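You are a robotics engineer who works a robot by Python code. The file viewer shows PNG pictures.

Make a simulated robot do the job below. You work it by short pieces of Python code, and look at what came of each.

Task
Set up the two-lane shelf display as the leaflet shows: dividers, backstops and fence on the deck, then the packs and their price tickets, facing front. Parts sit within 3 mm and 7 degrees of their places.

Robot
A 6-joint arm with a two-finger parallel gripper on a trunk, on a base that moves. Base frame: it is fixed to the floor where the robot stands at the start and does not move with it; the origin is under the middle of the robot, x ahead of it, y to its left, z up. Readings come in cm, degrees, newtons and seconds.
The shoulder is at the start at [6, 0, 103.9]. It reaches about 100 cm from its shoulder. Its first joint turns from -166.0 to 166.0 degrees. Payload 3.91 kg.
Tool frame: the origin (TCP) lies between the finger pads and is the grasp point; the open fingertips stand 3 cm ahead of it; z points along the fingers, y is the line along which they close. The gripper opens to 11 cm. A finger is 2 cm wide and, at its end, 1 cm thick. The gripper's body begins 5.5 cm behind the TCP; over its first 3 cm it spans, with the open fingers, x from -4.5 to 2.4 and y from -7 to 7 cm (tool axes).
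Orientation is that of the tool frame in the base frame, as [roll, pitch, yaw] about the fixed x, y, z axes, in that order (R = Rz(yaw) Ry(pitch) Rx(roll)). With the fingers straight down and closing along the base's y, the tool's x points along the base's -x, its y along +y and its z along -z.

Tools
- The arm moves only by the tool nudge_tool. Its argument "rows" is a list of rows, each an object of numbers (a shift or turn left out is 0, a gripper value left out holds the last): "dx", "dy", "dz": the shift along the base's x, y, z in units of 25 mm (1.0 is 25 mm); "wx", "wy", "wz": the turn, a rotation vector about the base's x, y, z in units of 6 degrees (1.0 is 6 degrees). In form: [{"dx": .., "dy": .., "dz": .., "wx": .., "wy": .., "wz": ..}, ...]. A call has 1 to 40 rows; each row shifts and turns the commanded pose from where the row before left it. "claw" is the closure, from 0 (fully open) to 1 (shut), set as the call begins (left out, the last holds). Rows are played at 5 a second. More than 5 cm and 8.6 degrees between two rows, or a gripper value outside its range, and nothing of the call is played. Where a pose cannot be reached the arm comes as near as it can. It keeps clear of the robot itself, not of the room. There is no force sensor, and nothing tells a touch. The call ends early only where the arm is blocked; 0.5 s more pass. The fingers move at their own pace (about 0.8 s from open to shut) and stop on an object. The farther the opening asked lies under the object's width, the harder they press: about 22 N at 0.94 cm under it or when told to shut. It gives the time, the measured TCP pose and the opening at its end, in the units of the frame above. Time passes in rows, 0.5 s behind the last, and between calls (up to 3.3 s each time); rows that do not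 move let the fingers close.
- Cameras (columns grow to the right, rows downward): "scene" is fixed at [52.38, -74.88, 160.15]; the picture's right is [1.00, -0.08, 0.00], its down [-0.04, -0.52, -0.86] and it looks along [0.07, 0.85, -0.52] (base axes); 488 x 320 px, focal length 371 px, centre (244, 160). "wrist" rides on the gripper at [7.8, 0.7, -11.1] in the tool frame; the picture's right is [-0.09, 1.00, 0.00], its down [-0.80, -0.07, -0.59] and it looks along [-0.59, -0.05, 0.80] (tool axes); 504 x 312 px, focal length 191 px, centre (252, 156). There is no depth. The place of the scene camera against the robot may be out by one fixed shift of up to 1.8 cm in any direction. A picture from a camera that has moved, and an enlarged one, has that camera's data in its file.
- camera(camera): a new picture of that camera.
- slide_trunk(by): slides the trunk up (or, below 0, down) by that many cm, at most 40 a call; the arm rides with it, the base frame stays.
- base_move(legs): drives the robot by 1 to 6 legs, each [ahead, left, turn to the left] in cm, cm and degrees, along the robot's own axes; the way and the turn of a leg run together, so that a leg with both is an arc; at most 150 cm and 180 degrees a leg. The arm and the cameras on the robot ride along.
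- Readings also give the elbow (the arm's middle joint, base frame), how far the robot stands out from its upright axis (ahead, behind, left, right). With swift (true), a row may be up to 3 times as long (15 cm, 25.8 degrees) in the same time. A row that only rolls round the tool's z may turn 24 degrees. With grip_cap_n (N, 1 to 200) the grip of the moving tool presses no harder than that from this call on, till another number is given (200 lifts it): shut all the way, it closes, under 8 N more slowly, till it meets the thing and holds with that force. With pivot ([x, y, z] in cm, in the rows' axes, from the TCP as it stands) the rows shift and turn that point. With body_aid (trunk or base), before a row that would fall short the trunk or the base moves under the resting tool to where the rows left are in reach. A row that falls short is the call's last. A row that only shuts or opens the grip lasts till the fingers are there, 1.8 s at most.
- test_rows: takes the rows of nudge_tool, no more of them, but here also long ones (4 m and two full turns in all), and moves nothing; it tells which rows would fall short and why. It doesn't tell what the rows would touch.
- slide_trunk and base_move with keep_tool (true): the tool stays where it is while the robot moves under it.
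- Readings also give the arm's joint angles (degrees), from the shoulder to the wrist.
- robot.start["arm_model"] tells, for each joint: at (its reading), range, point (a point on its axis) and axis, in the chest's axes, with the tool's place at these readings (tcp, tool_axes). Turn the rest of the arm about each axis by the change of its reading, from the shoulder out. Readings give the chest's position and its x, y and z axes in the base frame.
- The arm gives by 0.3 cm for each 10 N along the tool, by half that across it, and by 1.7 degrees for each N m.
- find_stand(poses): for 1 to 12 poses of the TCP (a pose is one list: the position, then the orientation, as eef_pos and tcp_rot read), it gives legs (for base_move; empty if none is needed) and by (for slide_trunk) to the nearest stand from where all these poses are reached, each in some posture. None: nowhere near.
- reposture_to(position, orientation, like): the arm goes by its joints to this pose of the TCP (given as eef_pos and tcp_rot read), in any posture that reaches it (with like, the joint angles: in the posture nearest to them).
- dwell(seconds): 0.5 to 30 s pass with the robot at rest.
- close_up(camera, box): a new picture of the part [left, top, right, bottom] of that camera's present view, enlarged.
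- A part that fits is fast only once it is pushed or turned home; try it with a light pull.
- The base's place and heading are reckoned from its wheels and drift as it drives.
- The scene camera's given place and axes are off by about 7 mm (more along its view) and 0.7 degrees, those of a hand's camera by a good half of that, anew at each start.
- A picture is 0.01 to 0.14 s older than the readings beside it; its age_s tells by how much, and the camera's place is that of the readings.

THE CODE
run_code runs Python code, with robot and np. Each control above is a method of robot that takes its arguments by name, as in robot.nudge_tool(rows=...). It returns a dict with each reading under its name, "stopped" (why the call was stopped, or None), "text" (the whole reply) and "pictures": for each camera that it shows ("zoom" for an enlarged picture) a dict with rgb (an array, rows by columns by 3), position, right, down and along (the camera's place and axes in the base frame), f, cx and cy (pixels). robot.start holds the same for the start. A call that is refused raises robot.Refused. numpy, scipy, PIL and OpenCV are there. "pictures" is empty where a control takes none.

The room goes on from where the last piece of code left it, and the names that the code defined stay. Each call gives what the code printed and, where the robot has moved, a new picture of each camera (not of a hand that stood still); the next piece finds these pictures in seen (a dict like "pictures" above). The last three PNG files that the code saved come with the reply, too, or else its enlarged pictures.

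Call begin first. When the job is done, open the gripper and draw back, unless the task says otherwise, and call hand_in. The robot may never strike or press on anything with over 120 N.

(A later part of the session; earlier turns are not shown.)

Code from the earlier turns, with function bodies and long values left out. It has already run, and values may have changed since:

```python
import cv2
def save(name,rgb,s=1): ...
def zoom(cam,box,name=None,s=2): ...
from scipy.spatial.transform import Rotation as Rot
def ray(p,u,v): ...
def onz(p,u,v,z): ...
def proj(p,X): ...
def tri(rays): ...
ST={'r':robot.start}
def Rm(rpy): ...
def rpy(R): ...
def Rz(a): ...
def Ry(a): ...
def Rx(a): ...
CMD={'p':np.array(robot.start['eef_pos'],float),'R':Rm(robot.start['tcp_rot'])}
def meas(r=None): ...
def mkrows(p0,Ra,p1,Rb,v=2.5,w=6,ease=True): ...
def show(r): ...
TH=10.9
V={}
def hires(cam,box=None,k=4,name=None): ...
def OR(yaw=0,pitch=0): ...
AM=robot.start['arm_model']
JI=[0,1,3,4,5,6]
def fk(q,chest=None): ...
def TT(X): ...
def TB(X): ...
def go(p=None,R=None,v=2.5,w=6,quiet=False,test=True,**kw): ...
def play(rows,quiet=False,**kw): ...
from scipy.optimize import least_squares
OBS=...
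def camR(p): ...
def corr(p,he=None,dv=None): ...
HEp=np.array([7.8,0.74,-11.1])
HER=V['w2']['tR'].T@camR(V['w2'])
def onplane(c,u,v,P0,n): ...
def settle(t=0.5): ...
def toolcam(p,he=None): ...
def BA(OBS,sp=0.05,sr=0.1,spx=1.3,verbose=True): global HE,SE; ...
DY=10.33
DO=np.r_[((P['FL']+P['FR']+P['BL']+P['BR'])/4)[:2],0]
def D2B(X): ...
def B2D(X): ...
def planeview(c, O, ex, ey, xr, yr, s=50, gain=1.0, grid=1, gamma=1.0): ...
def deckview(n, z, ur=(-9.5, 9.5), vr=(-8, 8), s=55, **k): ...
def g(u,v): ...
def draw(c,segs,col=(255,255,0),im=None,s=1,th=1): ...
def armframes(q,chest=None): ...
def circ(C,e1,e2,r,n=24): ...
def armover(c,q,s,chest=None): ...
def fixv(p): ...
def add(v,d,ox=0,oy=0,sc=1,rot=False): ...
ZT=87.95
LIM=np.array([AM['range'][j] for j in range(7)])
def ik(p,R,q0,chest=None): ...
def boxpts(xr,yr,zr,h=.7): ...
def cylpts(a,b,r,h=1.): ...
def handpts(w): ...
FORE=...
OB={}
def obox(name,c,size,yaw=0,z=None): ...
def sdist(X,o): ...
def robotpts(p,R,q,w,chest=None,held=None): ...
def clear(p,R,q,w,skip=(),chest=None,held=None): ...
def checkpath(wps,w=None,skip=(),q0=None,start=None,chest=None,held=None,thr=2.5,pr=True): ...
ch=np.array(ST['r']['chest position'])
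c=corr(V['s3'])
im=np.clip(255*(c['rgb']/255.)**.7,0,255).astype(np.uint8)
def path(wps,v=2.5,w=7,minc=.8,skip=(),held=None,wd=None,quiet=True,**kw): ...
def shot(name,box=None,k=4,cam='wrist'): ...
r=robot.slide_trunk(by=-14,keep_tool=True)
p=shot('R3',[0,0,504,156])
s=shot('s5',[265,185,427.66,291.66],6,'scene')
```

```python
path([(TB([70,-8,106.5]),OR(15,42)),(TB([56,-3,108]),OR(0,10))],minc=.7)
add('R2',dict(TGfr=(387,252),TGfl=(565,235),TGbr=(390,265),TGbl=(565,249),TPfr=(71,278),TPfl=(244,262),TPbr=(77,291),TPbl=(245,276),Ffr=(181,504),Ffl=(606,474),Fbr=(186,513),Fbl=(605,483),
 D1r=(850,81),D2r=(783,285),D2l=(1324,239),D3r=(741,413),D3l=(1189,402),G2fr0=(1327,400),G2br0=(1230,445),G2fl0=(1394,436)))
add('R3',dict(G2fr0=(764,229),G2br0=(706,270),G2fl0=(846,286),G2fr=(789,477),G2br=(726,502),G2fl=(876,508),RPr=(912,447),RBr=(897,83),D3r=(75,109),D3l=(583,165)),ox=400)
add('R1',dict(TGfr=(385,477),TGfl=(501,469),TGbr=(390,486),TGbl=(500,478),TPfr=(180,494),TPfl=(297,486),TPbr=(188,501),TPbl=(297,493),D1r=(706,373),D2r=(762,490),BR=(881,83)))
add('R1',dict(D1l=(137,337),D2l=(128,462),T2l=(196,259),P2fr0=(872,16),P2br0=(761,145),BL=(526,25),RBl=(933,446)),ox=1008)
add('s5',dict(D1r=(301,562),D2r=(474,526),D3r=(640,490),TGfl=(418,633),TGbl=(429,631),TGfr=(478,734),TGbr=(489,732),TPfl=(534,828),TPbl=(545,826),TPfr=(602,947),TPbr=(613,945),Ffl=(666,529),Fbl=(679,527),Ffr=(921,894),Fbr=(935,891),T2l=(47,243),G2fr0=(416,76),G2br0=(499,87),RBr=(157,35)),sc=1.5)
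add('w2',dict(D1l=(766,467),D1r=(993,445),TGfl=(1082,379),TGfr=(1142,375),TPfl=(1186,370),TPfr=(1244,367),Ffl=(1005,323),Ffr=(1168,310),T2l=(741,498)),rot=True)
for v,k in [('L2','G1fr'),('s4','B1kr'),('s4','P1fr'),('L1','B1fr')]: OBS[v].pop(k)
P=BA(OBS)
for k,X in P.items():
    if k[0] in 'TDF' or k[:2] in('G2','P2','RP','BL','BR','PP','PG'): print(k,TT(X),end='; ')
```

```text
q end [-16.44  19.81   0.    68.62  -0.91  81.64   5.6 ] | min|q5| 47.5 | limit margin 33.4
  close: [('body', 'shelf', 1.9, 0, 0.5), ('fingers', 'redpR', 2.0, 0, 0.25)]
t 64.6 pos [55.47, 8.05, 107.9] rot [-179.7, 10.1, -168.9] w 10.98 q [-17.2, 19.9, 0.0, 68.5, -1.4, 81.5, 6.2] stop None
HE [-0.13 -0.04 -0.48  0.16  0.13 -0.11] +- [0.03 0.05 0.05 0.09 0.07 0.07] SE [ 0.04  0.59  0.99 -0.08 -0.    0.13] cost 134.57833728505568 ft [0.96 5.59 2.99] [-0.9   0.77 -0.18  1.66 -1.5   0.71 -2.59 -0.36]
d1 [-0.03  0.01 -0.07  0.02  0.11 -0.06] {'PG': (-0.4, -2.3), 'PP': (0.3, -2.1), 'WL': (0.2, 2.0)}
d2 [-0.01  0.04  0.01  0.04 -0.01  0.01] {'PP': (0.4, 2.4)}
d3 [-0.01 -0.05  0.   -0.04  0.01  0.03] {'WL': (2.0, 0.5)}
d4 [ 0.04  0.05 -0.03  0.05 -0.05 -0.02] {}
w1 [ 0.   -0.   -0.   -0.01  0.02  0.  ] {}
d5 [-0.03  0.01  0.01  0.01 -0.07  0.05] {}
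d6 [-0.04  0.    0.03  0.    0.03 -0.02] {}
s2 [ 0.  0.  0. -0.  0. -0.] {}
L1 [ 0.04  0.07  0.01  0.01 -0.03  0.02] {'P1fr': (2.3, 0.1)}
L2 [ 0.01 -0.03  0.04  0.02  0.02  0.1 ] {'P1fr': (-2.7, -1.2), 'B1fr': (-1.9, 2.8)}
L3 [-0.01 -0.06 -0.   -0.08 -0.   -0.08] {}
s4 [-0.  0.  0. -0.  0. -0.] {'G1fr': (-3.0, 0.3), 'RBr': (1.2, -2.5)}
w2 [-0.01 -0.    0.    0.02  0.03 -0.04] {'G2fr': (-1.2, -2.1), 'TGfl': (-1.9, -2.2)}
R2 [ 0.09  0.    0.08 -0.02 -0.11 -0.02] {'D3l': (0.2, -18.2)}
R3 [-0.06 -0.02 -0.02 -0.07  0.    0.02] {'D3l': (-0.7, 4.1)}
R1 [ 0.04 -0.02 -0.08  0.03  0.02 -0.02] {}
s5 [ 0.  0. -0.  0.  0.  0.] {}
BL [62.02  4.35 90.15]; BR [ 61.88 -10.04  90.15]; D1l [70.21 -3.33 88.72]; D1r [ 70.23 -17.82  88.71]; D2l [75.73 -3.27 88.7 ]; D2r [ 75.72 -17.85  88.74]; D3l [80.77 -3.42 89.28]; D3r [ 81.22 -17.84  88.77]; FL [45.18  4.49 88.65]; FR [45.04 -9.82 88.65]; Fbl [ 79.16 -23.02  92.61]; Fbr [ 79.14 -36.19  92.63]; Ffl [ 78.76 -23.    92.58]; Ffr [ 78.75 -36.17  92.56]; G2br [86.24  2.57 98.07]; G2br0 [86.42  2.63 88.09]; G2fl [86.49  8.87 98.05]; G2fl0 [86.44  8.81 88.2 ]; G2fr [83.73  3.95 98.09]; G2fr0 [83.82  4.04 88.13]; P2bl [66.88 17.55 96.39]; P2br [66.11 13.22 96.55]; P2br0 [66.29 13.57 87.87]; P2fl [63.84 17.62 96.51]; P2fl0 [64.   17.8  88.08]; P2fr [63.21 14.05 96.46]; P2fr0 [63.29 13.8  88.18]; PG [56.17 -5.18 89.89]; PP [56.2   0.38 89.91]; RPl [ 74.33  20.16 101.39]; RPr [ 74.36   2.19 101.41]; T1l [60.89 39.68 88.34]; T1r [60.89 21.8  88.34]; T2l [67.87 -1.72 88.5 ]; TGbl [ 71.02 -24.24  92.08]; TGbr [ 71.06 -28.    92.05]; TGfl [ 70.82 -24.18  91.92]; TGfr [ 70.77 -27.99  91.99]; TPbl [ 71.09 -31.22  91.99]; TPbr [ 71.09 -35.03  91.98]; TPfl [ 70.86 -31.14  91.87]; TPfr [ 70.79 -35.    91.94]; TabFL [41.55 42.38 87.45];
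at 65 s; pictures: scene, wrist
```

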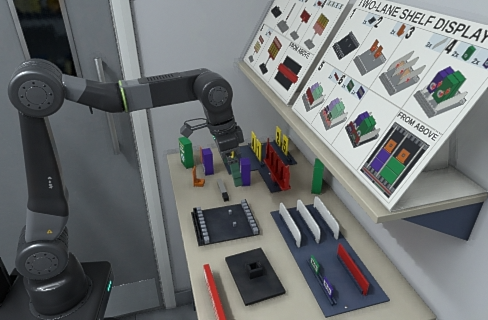

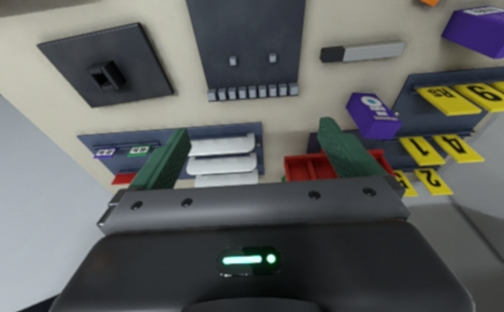

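```python
OBS['R2'].pop('D3l');P=BA(OBS,verbose=False);ZT=88.03
ed,es,ez=Rz(TH)[:,0],Rz(TH)[:,1],np.array([0,0,1.])
def face(n,d,sr,zr,s=60,**k):
    # seen from the robot: right = -s ; labels are -s
    return planeview(corr(V[n]),TB([d,0,0]),-es,ez,(-sr[1],-sr[0]),zr,s,**k)
a=np.vstack([face('R1',70.21,(-19,-2),(87.5,94.5),gamma=.8),face('R2',75.72,(-19,-2),(87.5,94.5),gamma=.8)]);save('a.png',a)
b=np.vstack([face('R2',78.75,(-38,-21),(87.5,94),gamma=.7),face('R2',70.8,(-38,-21),(87.5,94),gamma=.7)]);save('b.png',b)
z=hires('scene',[395,45,476.33,98.33],6);save('c.png',z['rgb'],2)
```

```text
HE [-0.13 -0.04 -0.49  0.16  0.13 -0.1 ] +- [0.03 0.05 0.05 0.09 0.07 0.07] SE [ 0.06  0.59  1.   -0.08 -0.01  0.13] cost 105.90990349501712 ft [0.96 5.59 2.99] [-0.9   0.8  -0.16  1.68 -1.51  0.66 -2.59 -0.41]
mismatch [395.0, 45.0, 476.3333333333333, 98.33333333333334] -906.4 -906.0 690.3 690.0 2225.4
at 65 s; pictures: a.png, b.png, c.png
```

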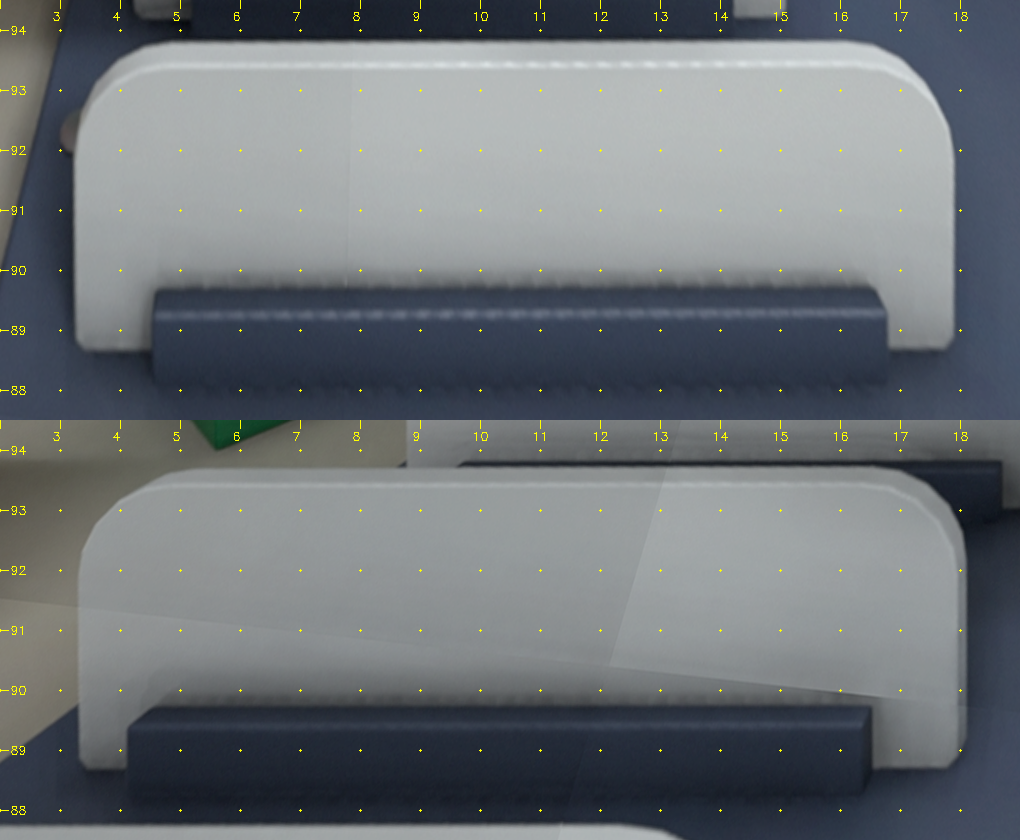

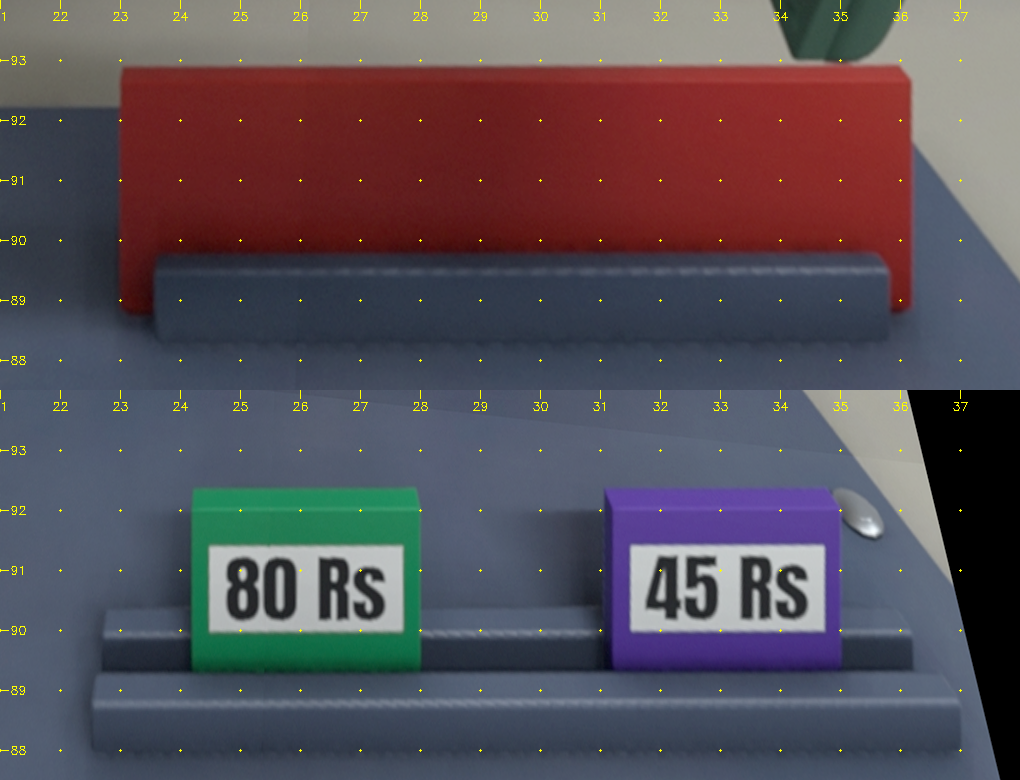

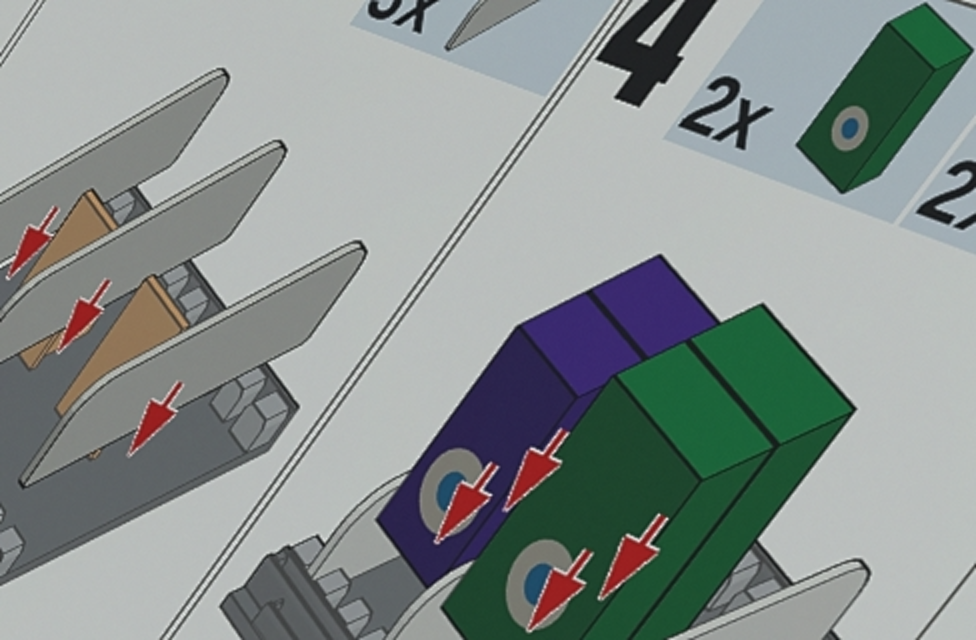

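```python
for k in sorted(P):
    if k[:2] in('B1','B2','G1','P1'): print(k,TT(P[k]),end='; ')
print()
for k in ('div','fence','tick'): OB.pop(k)
for i,d in enumerate((70.42,75.92,81.42)):
    obox('D%d'%(i+1),(d,-10.58),(.4,14.65),0,(88.63,93.43));obox('rail%d'%(i+1),(d,-10.58),(1.3,12.2),0,(ZT,89.8))
obox('F',(78.95,-29.58),(.4,13.2),0,(88.63,92.63));obox('railF',(78.95,-29.58),(1.3,12.2),0,(ZT,89.8))
obox('TG',(70.93,-26.1),(.3,3.8),0,(88.63,92.03));obox('TP',(70.93,-33.1),(.3,3.8),0,(88.63,92.03));obox('railT',(70.93,-29.6),(1.3,14.2),0,(ZT,89.4))
obox('tray',(77,-20.7),(18.5,38),0,(ZT,88.63))
def truepose():
    p=robot.camera(camera='wrist')['pictures']['wrist'];R=camR(p)@HER.T;return np.array(p['position'])-R@HEp,R
def sync(): CMD['p'],CMD['R']=truepose()
def perr(p,R):
    a,B=truepose();return a-p,Rot.from_matrix(B@R.T).as_rotvec(degrees=True)
def fine(p,R,n=3,tol=.04,rtol=.2,pr=True):
    p=np.array(p,float)
    for i in range(n+1):
        e,er=perr(p,R)
        if (np.abs(e).max()<tol and np.abs(er).max()<rtol) or i==n: break
        if np.abs(e).max()>1.5 or np.abs(er).max()>3: raise RuntimeError('far off %s %s'%(e,er))
        CMD['p']=p+e;CMD['R']=Rot.from_rotvec(er,degrees=True).as_matrix()@R
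        go(p,R,quiet=True,test=False);settle()
    CMD['p']=p.copy();CMD['R']=R.copy()
    if pr: print('fine',i,'err(table)',TT(e),TT(er))
def grip(w,cap=None,n=4):
    kw={} if cap is None else dict(grip_cap_n=cap)
    r=play([dict()]*n,quiet=True,claw=float(np.clip(1-w/11,0,1)),**kw);print('width',r['grip_width']);return r
def path(wps,v=2.5,w=7,minc=1.2,skip=(),held=None,wd=None,fin=True,**kw):
    q,best=checkpath(wps,w=wd,skip=skip,held=held)
    m=min(v_[0] for v_ in best.values())
    if m<minc: raise RuntimeError('too close %.2f'%m)
    for p,R in wps: r=go(p,R,v=v,w=w,quiet=True,**kw)
    r=settle()
    if fin: fine(*wps[-1])
    show(ST['r']);return r
sync()
b1=TT((P['B1fr']+P['B1fl']+P['B1br']+P['B1bl'])/4);dv=TT(P['B1fl']+P['B1bl']-P['B1fr']-P['B1br']);print(b1,np.degrees(np.arctan2(-dv[0],dv[1])))
grip(3.0)
RB1=OR(90-22.6,0)
path([(TB([b1[0],b1[1],106]),RB1),(TB([b1[0],b1[1],98.5]),RB1)])
p=shot('b1a',[168,52,336,208],6);save('a.png',p['rgb'])
```

```text
B1bl [49.58 20.89 94.08]; B1br [48.35 17.93 93.79]; B1fl [49.21 21.02 93.83]; B1fr [47.99 18.08 94.01]; B1fr0 [48.14 18.08 87.5 ]; B1h [50.2  18.86 89.35]; B1kl [52.1  19.59 89.38]; B1kr [50.99 17.04 89.29]; B2bl [53.44 33.78 94.13]; B2br [53.81 30.69 93.99]; B2fl [53.18 33.87 93.78]; B2fl0 [53.13 33.64 88.18]; B2fr [53.45 30.63 93.71]; B2fr0 [53.48 30.58 88.12]; B2kl [56.27 33.85 89.47]; B2kr [56.51 31.03 89.66]; G1bl [48.82 35.68 97.92]; G1br [50.06 30.19 97.9 ]; G1br0 [50.07 30.15 88.12]; G1fl [46.01 35.14 97.79]; G1fl0 [46.   35.03 88.  ]; G1fr [47.26 29.59 97.76]; G1fr0 [47.28 29.53 88.04]; P1bl [55.76 27.57 96.37]; P1br [55.9  23.52 96.41]; P1br0 [55.9  23.55 88.04]; P1fl [52.9  27.45 96.33]; P1fl0 [52.91 27.46 87.85]; P1fr [53.   23.43 96.32]; P1fr0 [53.01 23.42 88.06]; 
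[48.78 19.48 93.93] -22.545597349170027
width 2.98
q end [-44.32  23.62   0.    78.02   0.05  78.34 -33.99] | min|q5| 78.3 | limit margin 25.3
  close: [('fingers', 'B1', 2.0, 1, 1.0)]
fine 3 err(table) [-0.04  0.02  0.2 ] [-0.38 -0.2  -0.17]
t 74.6 pos [44.04, 28.32, 98.49] rot [-179.8, -0.5, -101.8] w 2.98 q [-44.7, 23.8, 0.0, 78.1, -0.5, 78.3, -33.3] stop None
at 75 s; pictures: scene, wrist, a.png
```

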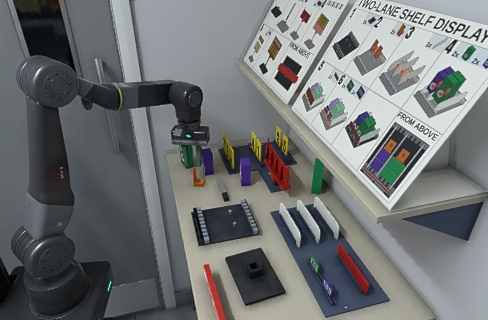

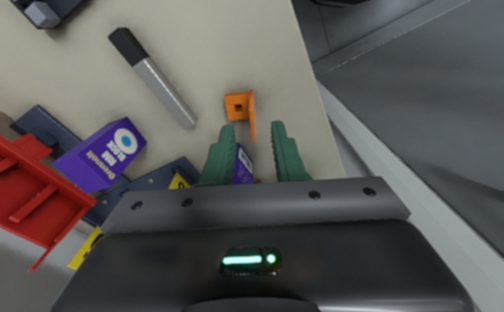

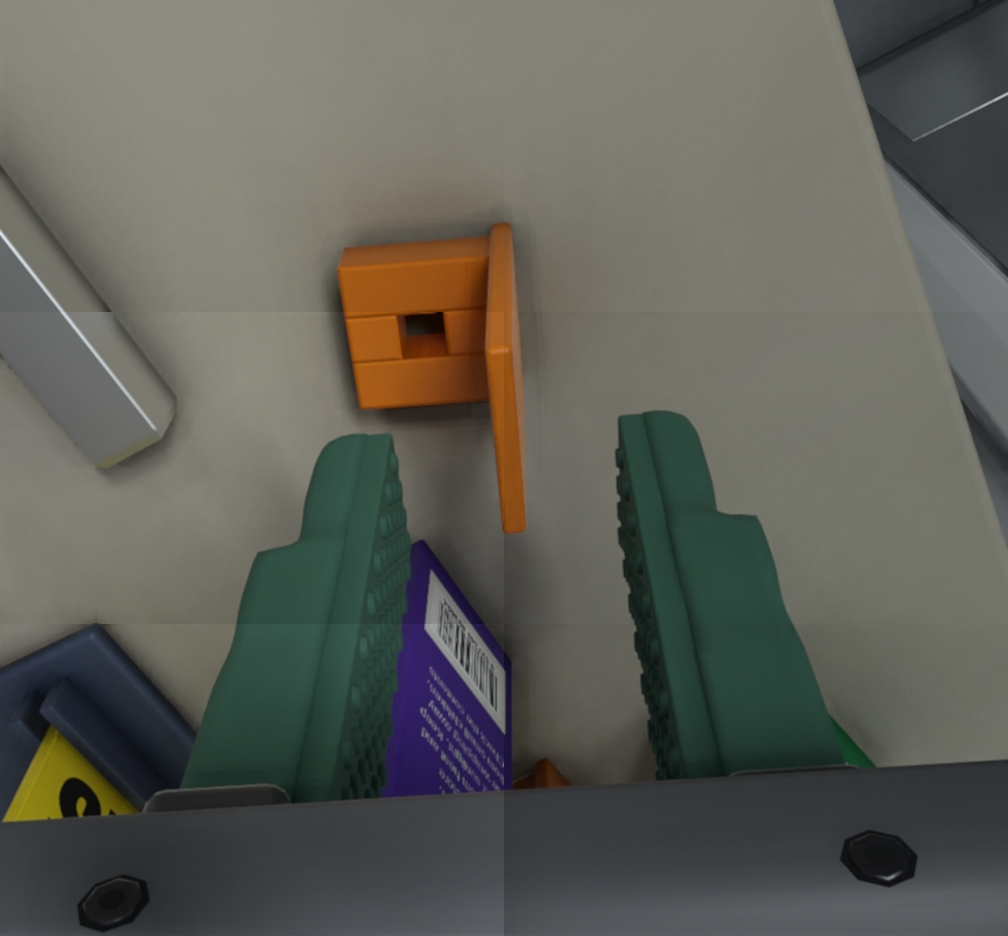

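```python
tp_=TB([b1[0],b1[1],98.5])
def zimg(): 
    z=robot.close_up(camera='wrist',box=[210,82,294,134])['pictures']['zoom'];return z
z0=zimg();X0=TB([50.2,18.86,89.4])
def shift(z):
    a=cv2.cvtColor(z0['rgb'],cv2.COLOR_RGB2GRAY).astype(np.float32);b=cv2.cvtColor(z['rgb'],cv2.COLOR_RGB2GRAY).astype(np.float32)
    res=cv2.matchTemplate(b,a[50:240,70:225],cv2.TM_CCOEFF_NORMED);res=cv2.resize(res,None,fx=4,fy=4,interpolation=cv2.INTER_CUBIC)
    y,x=np.unravel_index(res.argmax(),res.shape);return np.array([(x-1.5)/4-70,(y-1.5)/4-50])
def rep(tag):
    z=zimg();e,er=perr(tp_,RB1);a,B=meas()
    print(tag,'cam',TT(e),TT(er),'eef',TT(a-tp_),TT(Rot.from_matrix(B@RB1.T).as_rotvec(degrees=True)),'px seen',shift(z),'px pred',proj(z,X0)-proj(z0,X0), ST['r']['chest position'])
rep('0')
for d in ([0,0,0],[0,0,0],[.1,0,0],[.1,0,0],[-.2,0,0],[0,.1,0],[0,.1,0],[0,-.2,0],[0,0,.2],[0,0,-.2],[0,0,-.2],[0,0,.2]):
    go(CMD['p']+TB(d),quiet=True,test=False);settle();rep(d)
```

```text
0 cam [-0.04  0.02  0.2 ] [-0.38 -0.2  -0.17] eef [-0.18  0.   -0.01] [-0.54  0.01 -0.1 ] px seen [0.12 0.12] px pred [0. 0.] [0.02, 0.05, 89.89]
[0, 0, 0] cam [-0.04  0.02  0.2 ] [-0.37 -0.21 -0.17] eef [-0.17  0.01 -0.01] [-0.54  0.01 -0.1 ] px seen [ 0.12 -0.38] px pred [ 0.   -0.12] [0.02, 0.05, 89.89]
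[0, 0, 0] cam [-0.04  0.02  0.2 ] [-0.37 -0.21 -0.17] eef [-0.17  0.01 -0.01] [-0.54  0.01 -0.1 ] px seen [ 0.12 -0.38] px pred [ 0.   -0.12] [0.02, 0.05, 89.89]
[0.1, 0, 0] cam [0.   0.   0.24] [-0.38 -0.2  -0.17] eef [-0.12 -0.01  0.02] [-0.54  0.01 -0.1 ] px seen [ 2.88 -1.12] px pred [ 2.88 -1.17] [0.02, 0.05, 89.89]
[0.1, 0, 0] cam [0.11 0.03 0.04] [-0.45  0.02 -0.21] eef [ 0.06  0.14 -0.01] [-0.54  0.01 -0.1 ] px seen [ 8.62 -4.62] px pred [4.86 0.61] [0.02, 0.06, 89.89]
[-0.2, 0, 0] cam [0.04 0.09 0.11] [-0.5  -0.16 -0.1 ] eef [-0.08  0.01  0.01] [-0.54  0.01 -0.1 ] px seen [ 1.12 -3.38] px pred [ 1.82 -2.28] [0.02, 0.05, 89.89]
[0, 0.1, 0] cam [-0.17  0.18 -0.01] [-0.42 -0.12 -0.09] eef [-0.08  0.29  0.01] [-0.54  0.01 -0.1 ] px seen [-4.12 -6.62] px pred [-11.45   0.5 ] [0.02, 0.06, 89.89]
[0, 0.1, 0] cam [-0.07  0.37 -0.02] [-0.51 -0.1  -0.14] eef [-0.2   0.14 -0.12] [-0.54  0.01 -0.1 ] px seen [-8.62 -9.38] px pred [-11.81  -9.65] [0.02, 0.06, 89.89]
[0, -0.2, 0] cam [0.01 0.04 0.12] [-0.47 -0.11 -0.14] eef [-0.11  0.02 -0.11] [-0.54  0.01 -0.1 ] px seen [ 0.38 -0.38] px pred [1.55 0.31] [0.02, 0.05, 89.89]
[0, 0, 0.2] cam [-0.05  0.06  0.25] [-0.41 -0.16 -0.26] eef [-0.18  0.08  0.21] [-0.45 -0.03 -0.1 ] px seen [ 1.38 -3.62] px pred [-1.55 -2.19] [0.02, 0.05, 89.89]
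[0, 0, -0.2] cam [-0.11 -0.04  0.2 ] [-0.41 -0.11 -0.17] eef [-0.12  0.07 -0.06] [-0.54  0.01 -0.1 ] px seen [-2.38  0.88] px pred [-2.21  5.05] [0.02, 0.05, 89.89]
[0, 0, -0.2] cam [-0.11  0.15 -0.14] [-0.46 -0.2  -0.11] eef [-0.13 -0.1  -0.17] [-0.54  0.01 -0.1 ] px seen [-0.12  5.88] px pred [-8.08  3.03] [0.02, 0.05, 89.89]
[0, 0, 0.2] cam [-0.07  0.04  0.06] [-0.36 -0.07 -0.11] eef [-0.1  -0.   -0.04] [-0.54  0.01 -0.1 ] px seen [0.88 2.38] px pred [-3.15  2.88] [0.02, 0.05, 89.89]
at 87 s; pictures: scene, wrist, 302_zoom.png, 306_zoom.png, 310_zoom.png
```

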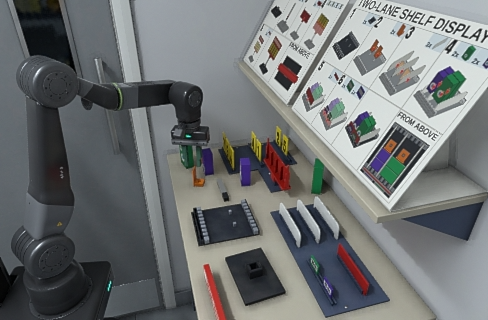

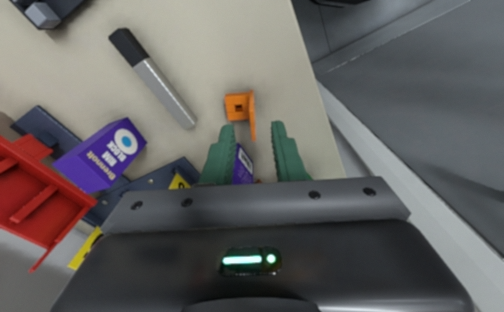

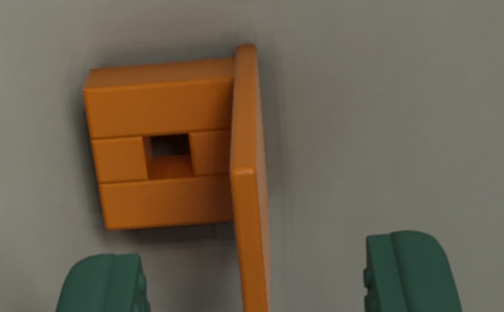

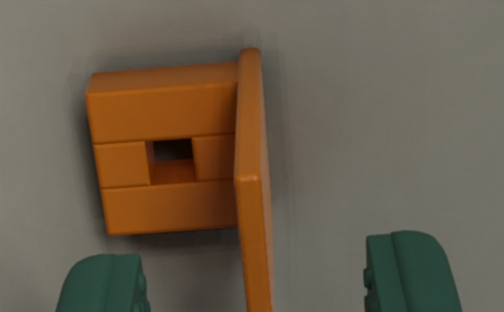

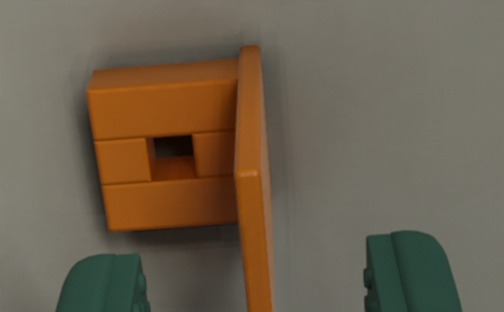

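```python
def rep(tag):
    e,er=perr(tp_,RB1);a,B=meas()
    print(tag,'cam',TT(e),TT(er),'eef',TT(a-tp_),TT(Rot.from_matrix(B@RB1.T).as_rotvec(degrees=True)),ST['r']['joint angles'])
for d in ([.4,0,0],[.4,0,0],[.4,0,0],[1,0,0],[-1,0,0],[-.6,0,0],[-.6,0,0],[0,.4,0],[0,-.4,0],[0,0,.4],[0,0,-.4]):
    go(None,Rot.from_rotvec(TB(d),degrees=True).as_matrix()@CMD['R'],quiet=True,test=False);settle();rep(d)
```

```text
[0.4, 0, 0] cam [-0.03  0.01  0.11] [-0.1  -0.12 -0.13] eef [-0.08  0.04 -0.07] [-0.12 -0.28 -0.2 ] [-44.6, 23.7, 0.0, 78.2, -0.2, 77.9, -33.5]
[0.4, 0, 0] cam [-0.07  0.01 -0.  ] [ 0.46 -0.3  -0.19] eef [-0.14  0.02 -0.03] [ 0.37 -0.15 -0.2 ] [-44.5, 23.5, 0.0, 78.4, 0.1, 77.6, -33.6]
[0.4, 0, 0] cam [-0.11 -0.07 -0.04] [ 1.    0.19 -0.08] eef [-0.07 -0.02  0.  ] [ 0.93  0.15 -0.2 ] [-44.1, 23.5, 0.0, 78.1, 0.9, 77.9, -34.2]
[1, 0, 0] cam [0.03 0.16 0.07] [ 1.9  -0.12 -0.17] eef [-0.15  0.06 -0.1 ] [ 1.76 -0.19 -0.09] [-43.9, 23.3, 0.0, 78.5, 1.5, 77.1, -34.5]
[-1, 0, 0] cam [-0.18  0.   -0.05] [ 1.09  0.16 -0.16] eef [-0.19  0.17 -0.07] [ 0.93  0.15 -0.2 ] [-44.1, 23.6, 0.0, 78.1, 1.0, 77.8, -34.1]
[-0.6, 0, 0] cam [-0.09  0.11 -0.03] [ 0.39 -0.06 -0.28] eef [-0.2  -0.12  0.03] [ 0.28 -0.12 -0.2 ] [-44.4, 23.5, 0.0, 78.3, 0.2, 77.9, -33.8]
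[-0.6, 0, 0] cam [-0.04 -0.   -0.01] [-0.13  0.02 -0.21] eef [-0.08  0.05 -0.07] [-0.22 -0.01 -0.3 ] [-44.7, 23.8, 0.0, 78.1, -0.1, 78.2, -33.4]
[0, 0.4, 0] cam [-0.05  0.   -0.01] [-0.13  0.02 -0.21] eef [-0.08  0.05 -0.08] [-0.22 -0.01 -0.3 ] [-44.7, 23.8, 0.0, 78.1, -0.1, 78.2, -33.4]
[0, -0.4, 0] cam [-0.14  0.02 -0.01] [-0.21  0.   -0.18] eef [-0.09 -0.03 -0.01] [-0.22 -0.01 -0.3 ] [-44.5, 23.7, 0.0, 78.1, -0.1, 78.3, -33.5]
[0, 0, 0.4] cam [-0.17  0.14  0.08] [-0.22  0.05  0.38] eef [-0.12  0.09  0.04] [-0.28  0.11  0.3 ] [-44.7, 23.8, 0.0, 78.0, -0.2, 78.4, -33.9]
[0, 0, -0.4] cam [-0.06  0.05  0.09] [-0.25  0.13 -0.21] eef [-0.14 -0.02  0.1 ] [-0.28  0.12 -0.2 ] [-44.5, 23.7, 0.0, 78.0, -0.2, 78.5, -33.5]
at 97 s; pictures: scene, wrist
```

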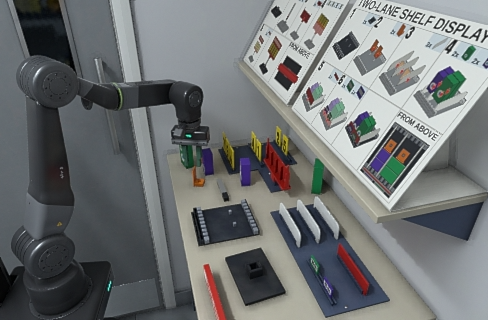

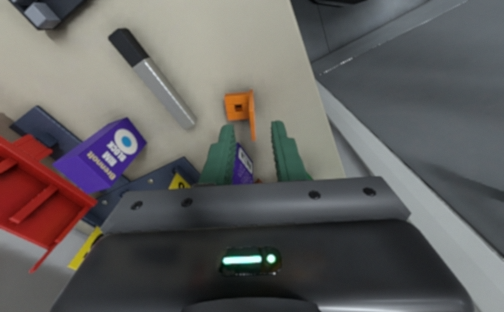

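```python
def avgpose():
    a,A=truepose();b,B=meas()
    return (a+b)/2,Rot.from_matrix(np.array([A,B])).mean().as_matrix()
def perr(p,R):
    a,B=avgpose();return a-p,Rot.from_matrix(B@R.T).as_rotvec(degrees=True)
def fine(p,R,n=1,tol=.1,rtol=.5,pr=True):
    p=np.array(p,float)
    for i in range(n+1):
        e,er=perr(p,R)
        if (np.abs(e).max()<tol and np.abs(er).max()<rtol) or i==n: break
        if np.abs(e).max()>1.5 or np.abs(er).max()>3: raise RuntimeError('far off %s %s'%(e,er))
        CMD['p']=p+e*.85;CMD['R']=Rot.from_rotvec(er*(np.abs(er).max()>=rtol),degrees=True).as_matrix()@R
        go(p,R,quiet=True,test=False);settle()
    CMD['p']=p.copy();CMD['R']=R.copy()
    if pr: print('fine',i,'err(table)',TT(e),TT(er))
def shot(name,box=None,k=4,cam='wrist'):
    p=hires(cam,box,k,name);fixv(p)
    if cam=='wrist':
        a,A=avgpose();p['dv']=np.r_[a-p['tp'],Rot.from_matrix(A@p['tR'].T).as_rotvec(degrees=True)]
    return p
c=corr(V['b1a'])
for nm,z,pts in [('plate',ZT+6,[(486,350),(511,349),(502,532),(526,531)]),('foot',ZT+1.35,[(339,267),(359,408)]),('hole',ZT+1.35,[(398,316),(443,311),(402,359),(447,354)]),('bottom',ZT,[(490,225),(511,223),(344,248)])]:
    print(nm,[ (RB1.T@(onz(c,u,v,z)-tp_))[:2] for u,v in pts])
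```

```text
plate [array([ 1.42, -0.18]), array([1.4 , 0.19]), array([-1.75, -0.23]), array([-1.76,  0.17])]
foot [array([ 1.33, -2.98]), array([-1.48, -3.07])]
hole [array([ 0.32, -2.04]), array([ 0.34, -1.18]), array([-0.54, -2.08]), array([-0.51, -1.21])]
bottom [array([ 1.44, -0.21]), array([1.44, 0.19]), array([ 1.25, -3.06])]
at 97 s; pictures: none, as the robot has not moved
```

```python
pg=tp_+RB1@np.array([-.16,0,0]);pg[2]=93.9
RB1=OR(90-23.2,0)
path([(pg,RB1)],skip=('B1','B1f'),v=1.5)
grip(0,n=6)
OB.pop('B1');OB.pop('B1f')
go(pg+[0,0,2],v=.7);go(pg+[0,0,7],v=1.5);settle()
p=shot('b1b',[210,52,294,208],6);save('a.png',p['rgb'])
```

```text
q end [-44.37  26.41   0.    82.2    0.06  71.37 -33.35] | min|q5| 71.4 | limit margin 38.5
  close: []
fine 1 err(table) [ 0.    0.01 -0.03] [-0.35  0.14 -0.1 ]
t 100.6 pos [44.16, 28.56, 93.86] rot [-180.0, -0.4, -102.4] w 2.98 q [-44.6, 26.5, 0.0, 82.0, -0.2, 71.7, -32.9] stop None
width 0.3
t 103.6 pos [44.2, 28.53, 95.86] rot [179.9, -0.5, -102.4] w 0.3 q [-44.6, 25.5, 0.0, 80.1, -0.2, 74.8, -33.0] stop None
t 105.2 pos [44.12, 28.6, 100.98] rot [-180.0, -0.5, -102.4] w 0.3 q [-44.7, 23.2, 0.0, 74.9, -0.2, 82.2, -32.9] stop None
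at 106 s; pictures: scene, wrist, a.png
```

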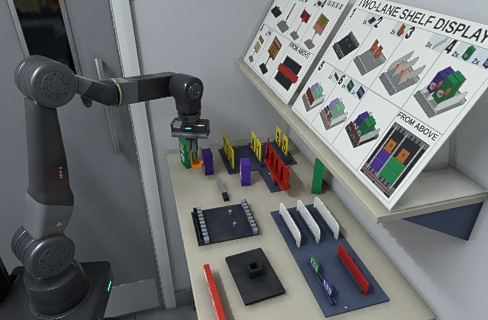

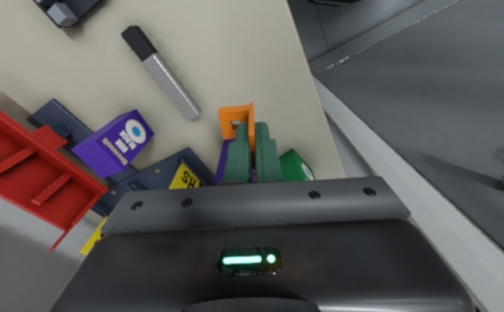

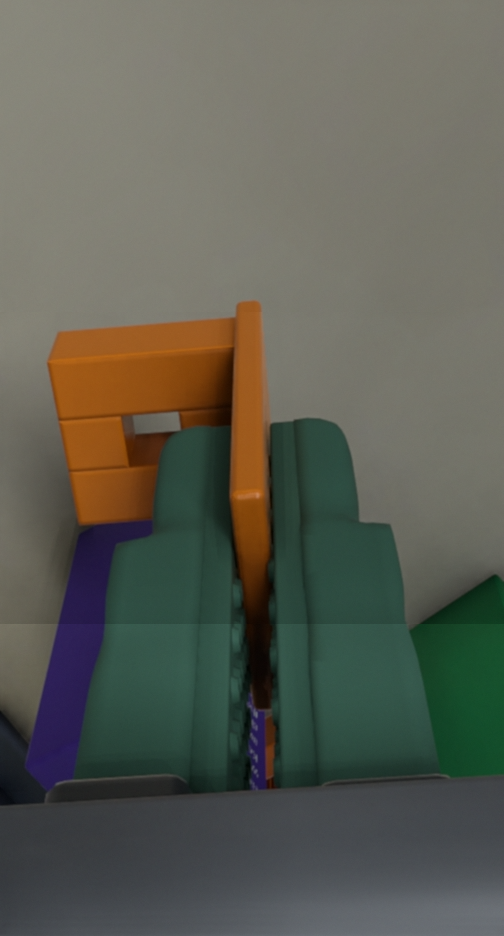

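```python
def fitpose(c,pairs,p0,R0_,sp=(.3,.3,.3),sr=(2,2,2),spx=1.5,pr=True):
    # pairs: list of (local xyz, pixel) or (local xyz, pixel, cam)
    sp=np.array(sp,float);sr=np.array(sr,float)
    def pose(x): return p0+R0_@x[:3],R0_@Rot.from_rotvec(x[3:],degrees=True).as_matrix()
    def err(x):
        p,R=pose(x);return np.array([proj(q[2] if len(q)>2 else c,p+R@np.array(q[0],float))-q[1] for q in pairs])
    sol=least_squares(lambda x:np.r_[x[:3]/sp,x[3:]/sr,err(x).ravel()/spx],np.zeros(6),loss='soft_l1',f_scale=2)
    if pr: print('fit local shift',sol.x[:3],'turn',sol.x[3:],'res',np.round(np.linalg.norm(err(sol.x),axis=1),1))
    return pose(sol.x)
def boxsegs(xr,yr,zr):
    C=[np.array([x,y,z],float) for x in xr for y in yr for z in zr]
    return [(C[i],C[j]) for i in range(8) for j in range(i+1,8) if bin(i^j).count('1')==1]
def xf(segs,p,R): return [(p+R@a,p+R@b) for a,b in segs]
BSM=boxsegs((-1.82,-1.42),(-1.6,1.6),(0,6))+boxsegs((-1.42,1.4),(-1.4,1.4),(0,1.35))+boxsegs((-.43,.43),(-.43,.43),(0,1.35))
RPB=np.array([[0,-1,0],[-1,0,0],[0,0,-1.]])
hp,hR=fitpose(toolcam(V['b1b']),[((1.4,-1.4,1.35),(49,361)),((1.4,-1.4,0),(58,332)),((1.4,1.4,1.35),(80,526)),((.43,-.43,1.35),(122,416)),((-.43,-.43,1.35),(180,410)),((.43,.43,1.35),(130,467)),((-1.42,-1.6,0),(237,303)),((-1.82,-1.6,0),(260,301)),((-1.42,-1.6,6),(229,497)),((-1.82,-1.6,6),(268,496))],np.array([0,-1.62,5.87]),RPB,sp=(.1,.2,.1),sr=(1,.5,.5))
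DO=np.r_[((P['FL']+P['FR']+P['BL']+P['BR'])/4)[:2],0];ZD=88.63
for k in('PG','PP','FL','FR','BL','BR','WL','WR'): print(k,B2D(P[k]),end=' ')
PEG={'G':(2.63,-2.385),'P':(2.63,3.17)}
def toolfor(pp,pR,hp,hR):
    R=pR@hR.T;return pp-R@hp,R
def deckpose(u,v,h): return D2B([u,v,ZD+h]),Rz(DY)
def DECKM():
    s=boxsegs((-8.4,8.4),(-7.15,7.15),(-.6,0))+boxsegs((8.13,8.4),(-7.15,7.15),(0,1.5))
    for u,v in PEG.values(): s+=boxsegs((u-.39,u+.39),(v-.39,v+.39),(0,1.1))
    for k in range(-3,4):
        for ur in((-6.65,-5.45),(6.93,8.13)): s+=boxsegs(ur,(k*1.587-.56,k*1.587+.56),(0,1.5))
    return s
heldB=boxpts((-1.6,1.6),(-3.1,.2),(0,5.9),.8)
T1=toolfor(*deckpose(*PEG['G'],8),hp,hR);T2=toolfor(*deckpose(*PEG['G'],2.2),hp,hR)
path([(CMD['p']+[0,0,2],CMD['R']),T1,T2],held=heldB,skip=(('held','deck'),))
p=shot('b1c',[168,0,336,156],6)
save('a.png',draw(corr(p),xf(DECKM(),*deckpose(0,0,0))));save('b.png',p['rgb'])
s=shot('s6',[193,188,274.33,241.33],6,'scene');save('c.png',s['rgb'],2)
```

```text
fit local shift [-0.04 -0.07 -0.05] turn [-0.35 -0.02 -0.23] res [3.2 3.9 1.6 2.2 4.5 0.7 1.2 2.2 2.2 2.2]
PG [ 2.66 -2.4  89.89] PP [ 2.64  3.16 89.92] FL [-8.42  7.16 88.65] FR [-8.42 -7.15 88.65] BL [ 8.42  7.19 90.16] BR [ 8.42 -7.2  90.16] WL [-7.71  7.16 90.19] WR [-7.67 -7.16 90.18] q end [-13.52  26.37   0.    77.31   0.42  76.34 -87.14] | min|q5| 76.3 | limit margin 30.0
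  close: []
fine 1 err(table) [-0.02 -0.05  0.06] [-0.21  0.03 -0.17]
t 112.6 pos [54.48, 5.2, 96.76] rot [180.0, 0.1, -79.7] w 0.3 q [-13.8, 26.2, 0.0, 77.6, 0.1, 76.2, -86.7] stop None
at 113 s; pictures: scene, wrist, a.png, b.png, c.png
```

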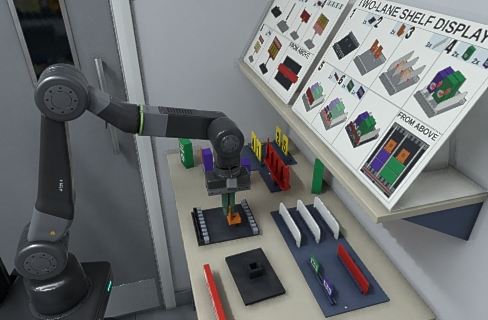

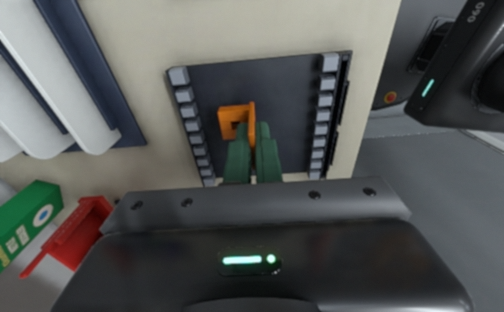

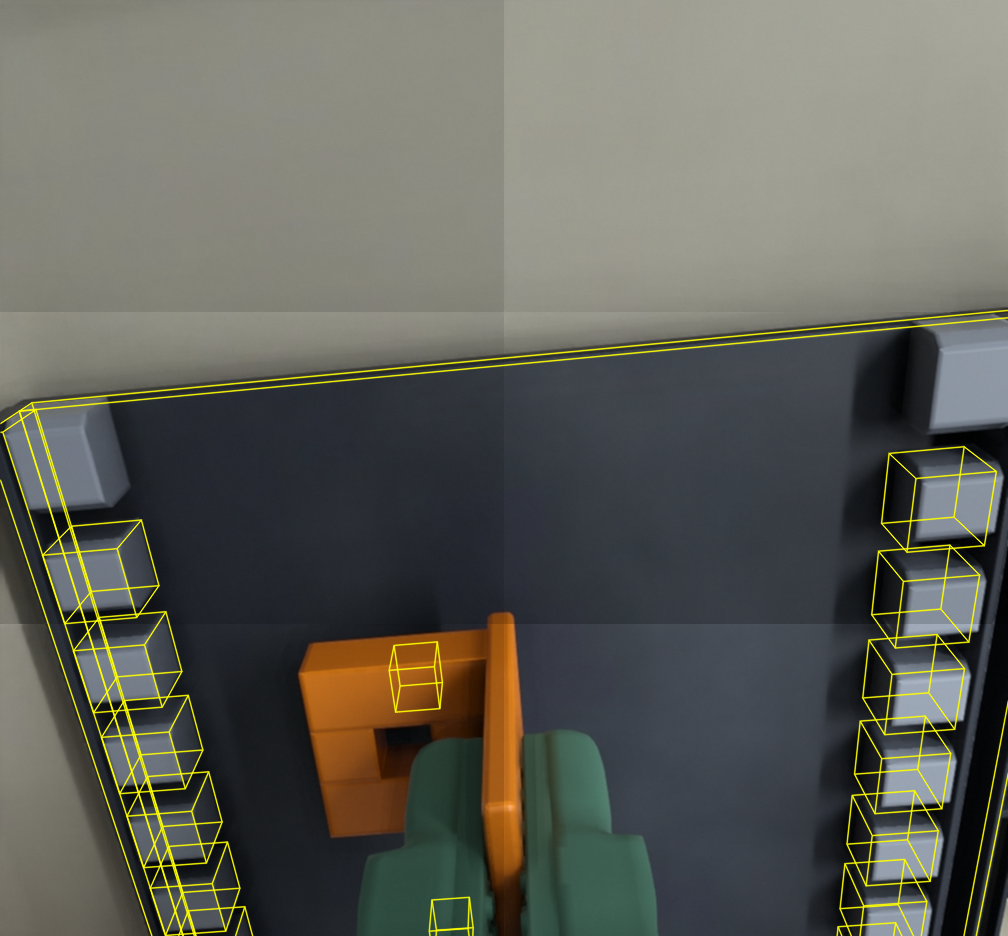

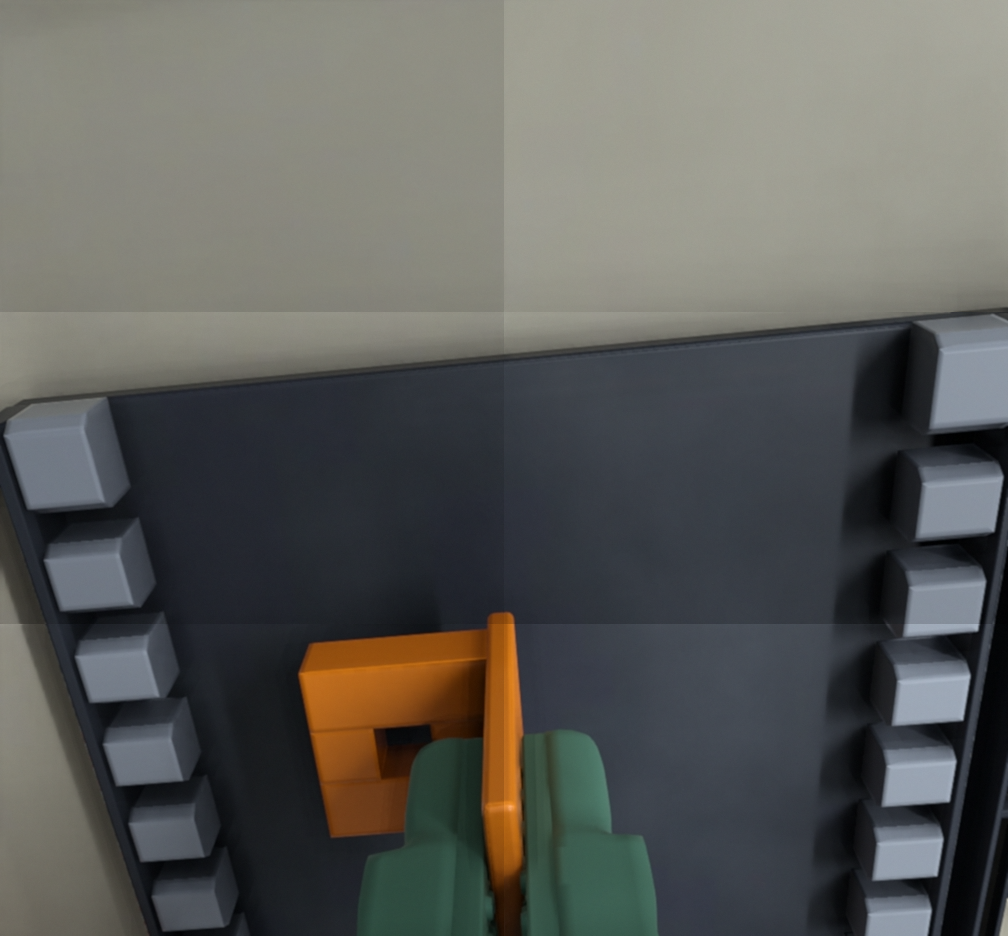

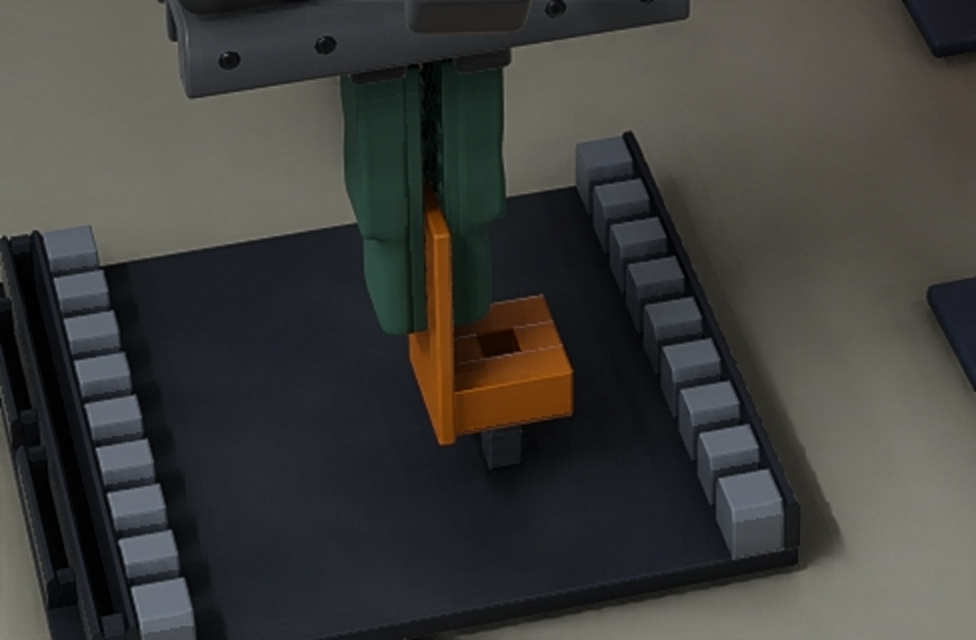

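```python
def dz(d,v=.25,n=None,**kw):
    r=go(CMD['p']+[0,0,d],v=v,quiet=True,test=False,**kw);r=settle();e,er=perr(CMD['p'],CMD['R']);print('dz',d,'z cmd',round(CMD['p'][2],2),'err(deck)',e@Rz(DY),er@Rz(DY),'w',r['grip_width']);return r
def sview(box=(193,188),name='sv',k=6):
    s=hires('scene',[box[0],box[1],box[0]+488/k-.01,box[1]+320/k-.01],k,name);return s
dz(-.8);dz(-.7)
s=sview();save('a.png',s['rgb'],2)
p=shot('t',[210,104,294,156],6);save('b.png',p['rgb'],2)
```

```text
dz -0.8 z cmd 95.95 err(deck) [-0.02 -0.07 -0.03] [-0.18  0.04 -0.17] w 0.3
dz -0.7 z cmd 95.25 err(deck) [ 0.03 -0.02 -0.09] [-0.24  0.01 -0.16] w 0.3
at 116 s; pictures: scene, wrist, a.png, b.png
```

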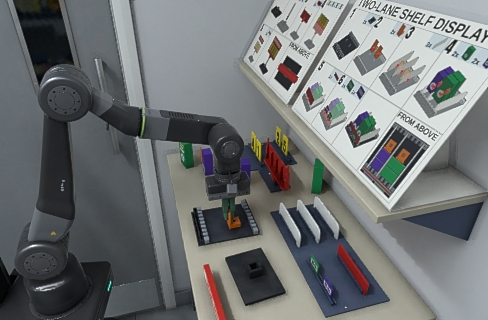

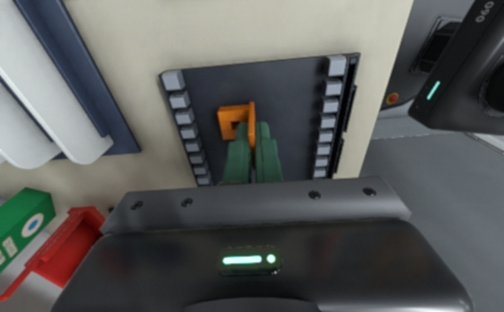

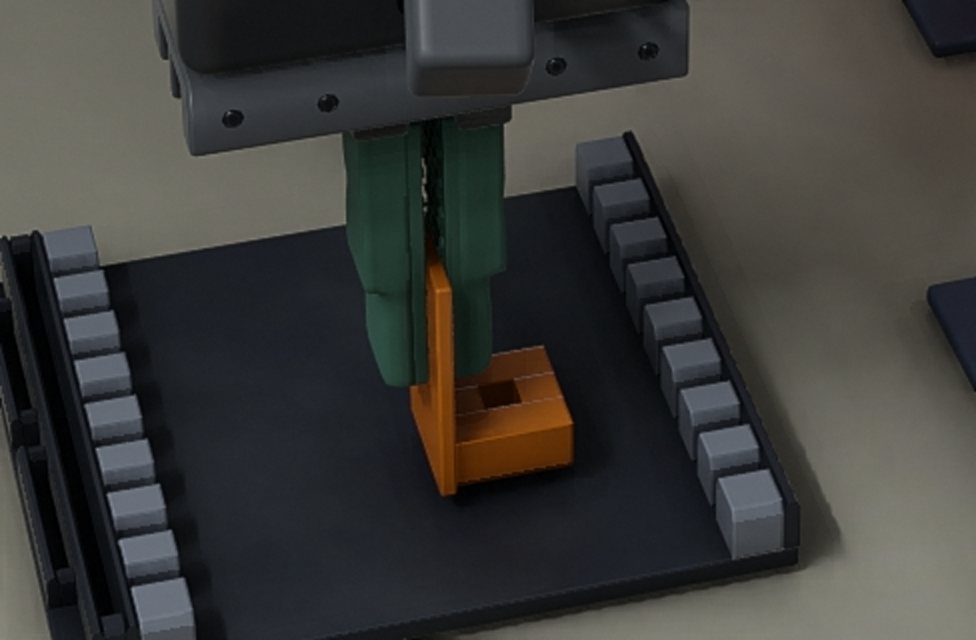

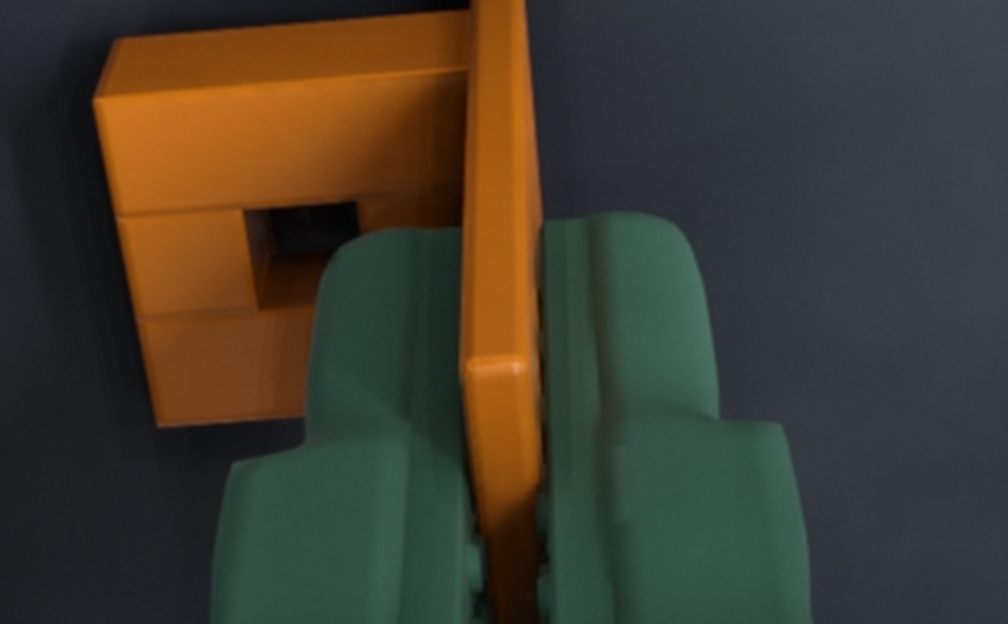

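```python
dz(-.6);s1=sview()['rgb'].copy()
dz(-.3);dz(-.3)
s=sview();save('a.png',np.hstack([s1[100:300,150:350],s['rgb'][100:300,150:350]]),2.5)
p=shot('t',[210,104,294,156],6);save('b.png',p['rgb'],2)
```

```text
dz -0.6 z cmd 94.65 err(deck) [0.09 0.09 0.03] [-0.34 -0.09 -0.01] w 0.3
dz -0.3 z cmd 94.35 err(deck) [0.09 0.1  0.32] [-0.33 -0.18 -0.03] w 0.3
dz -0.3 z cmd 94.05 err(deck) [0.04 0.09 0.54] [-0.42 -0.21  0.01] w 0.3
at 121 s; pictures: scene, wrist, a.png, b.png
```

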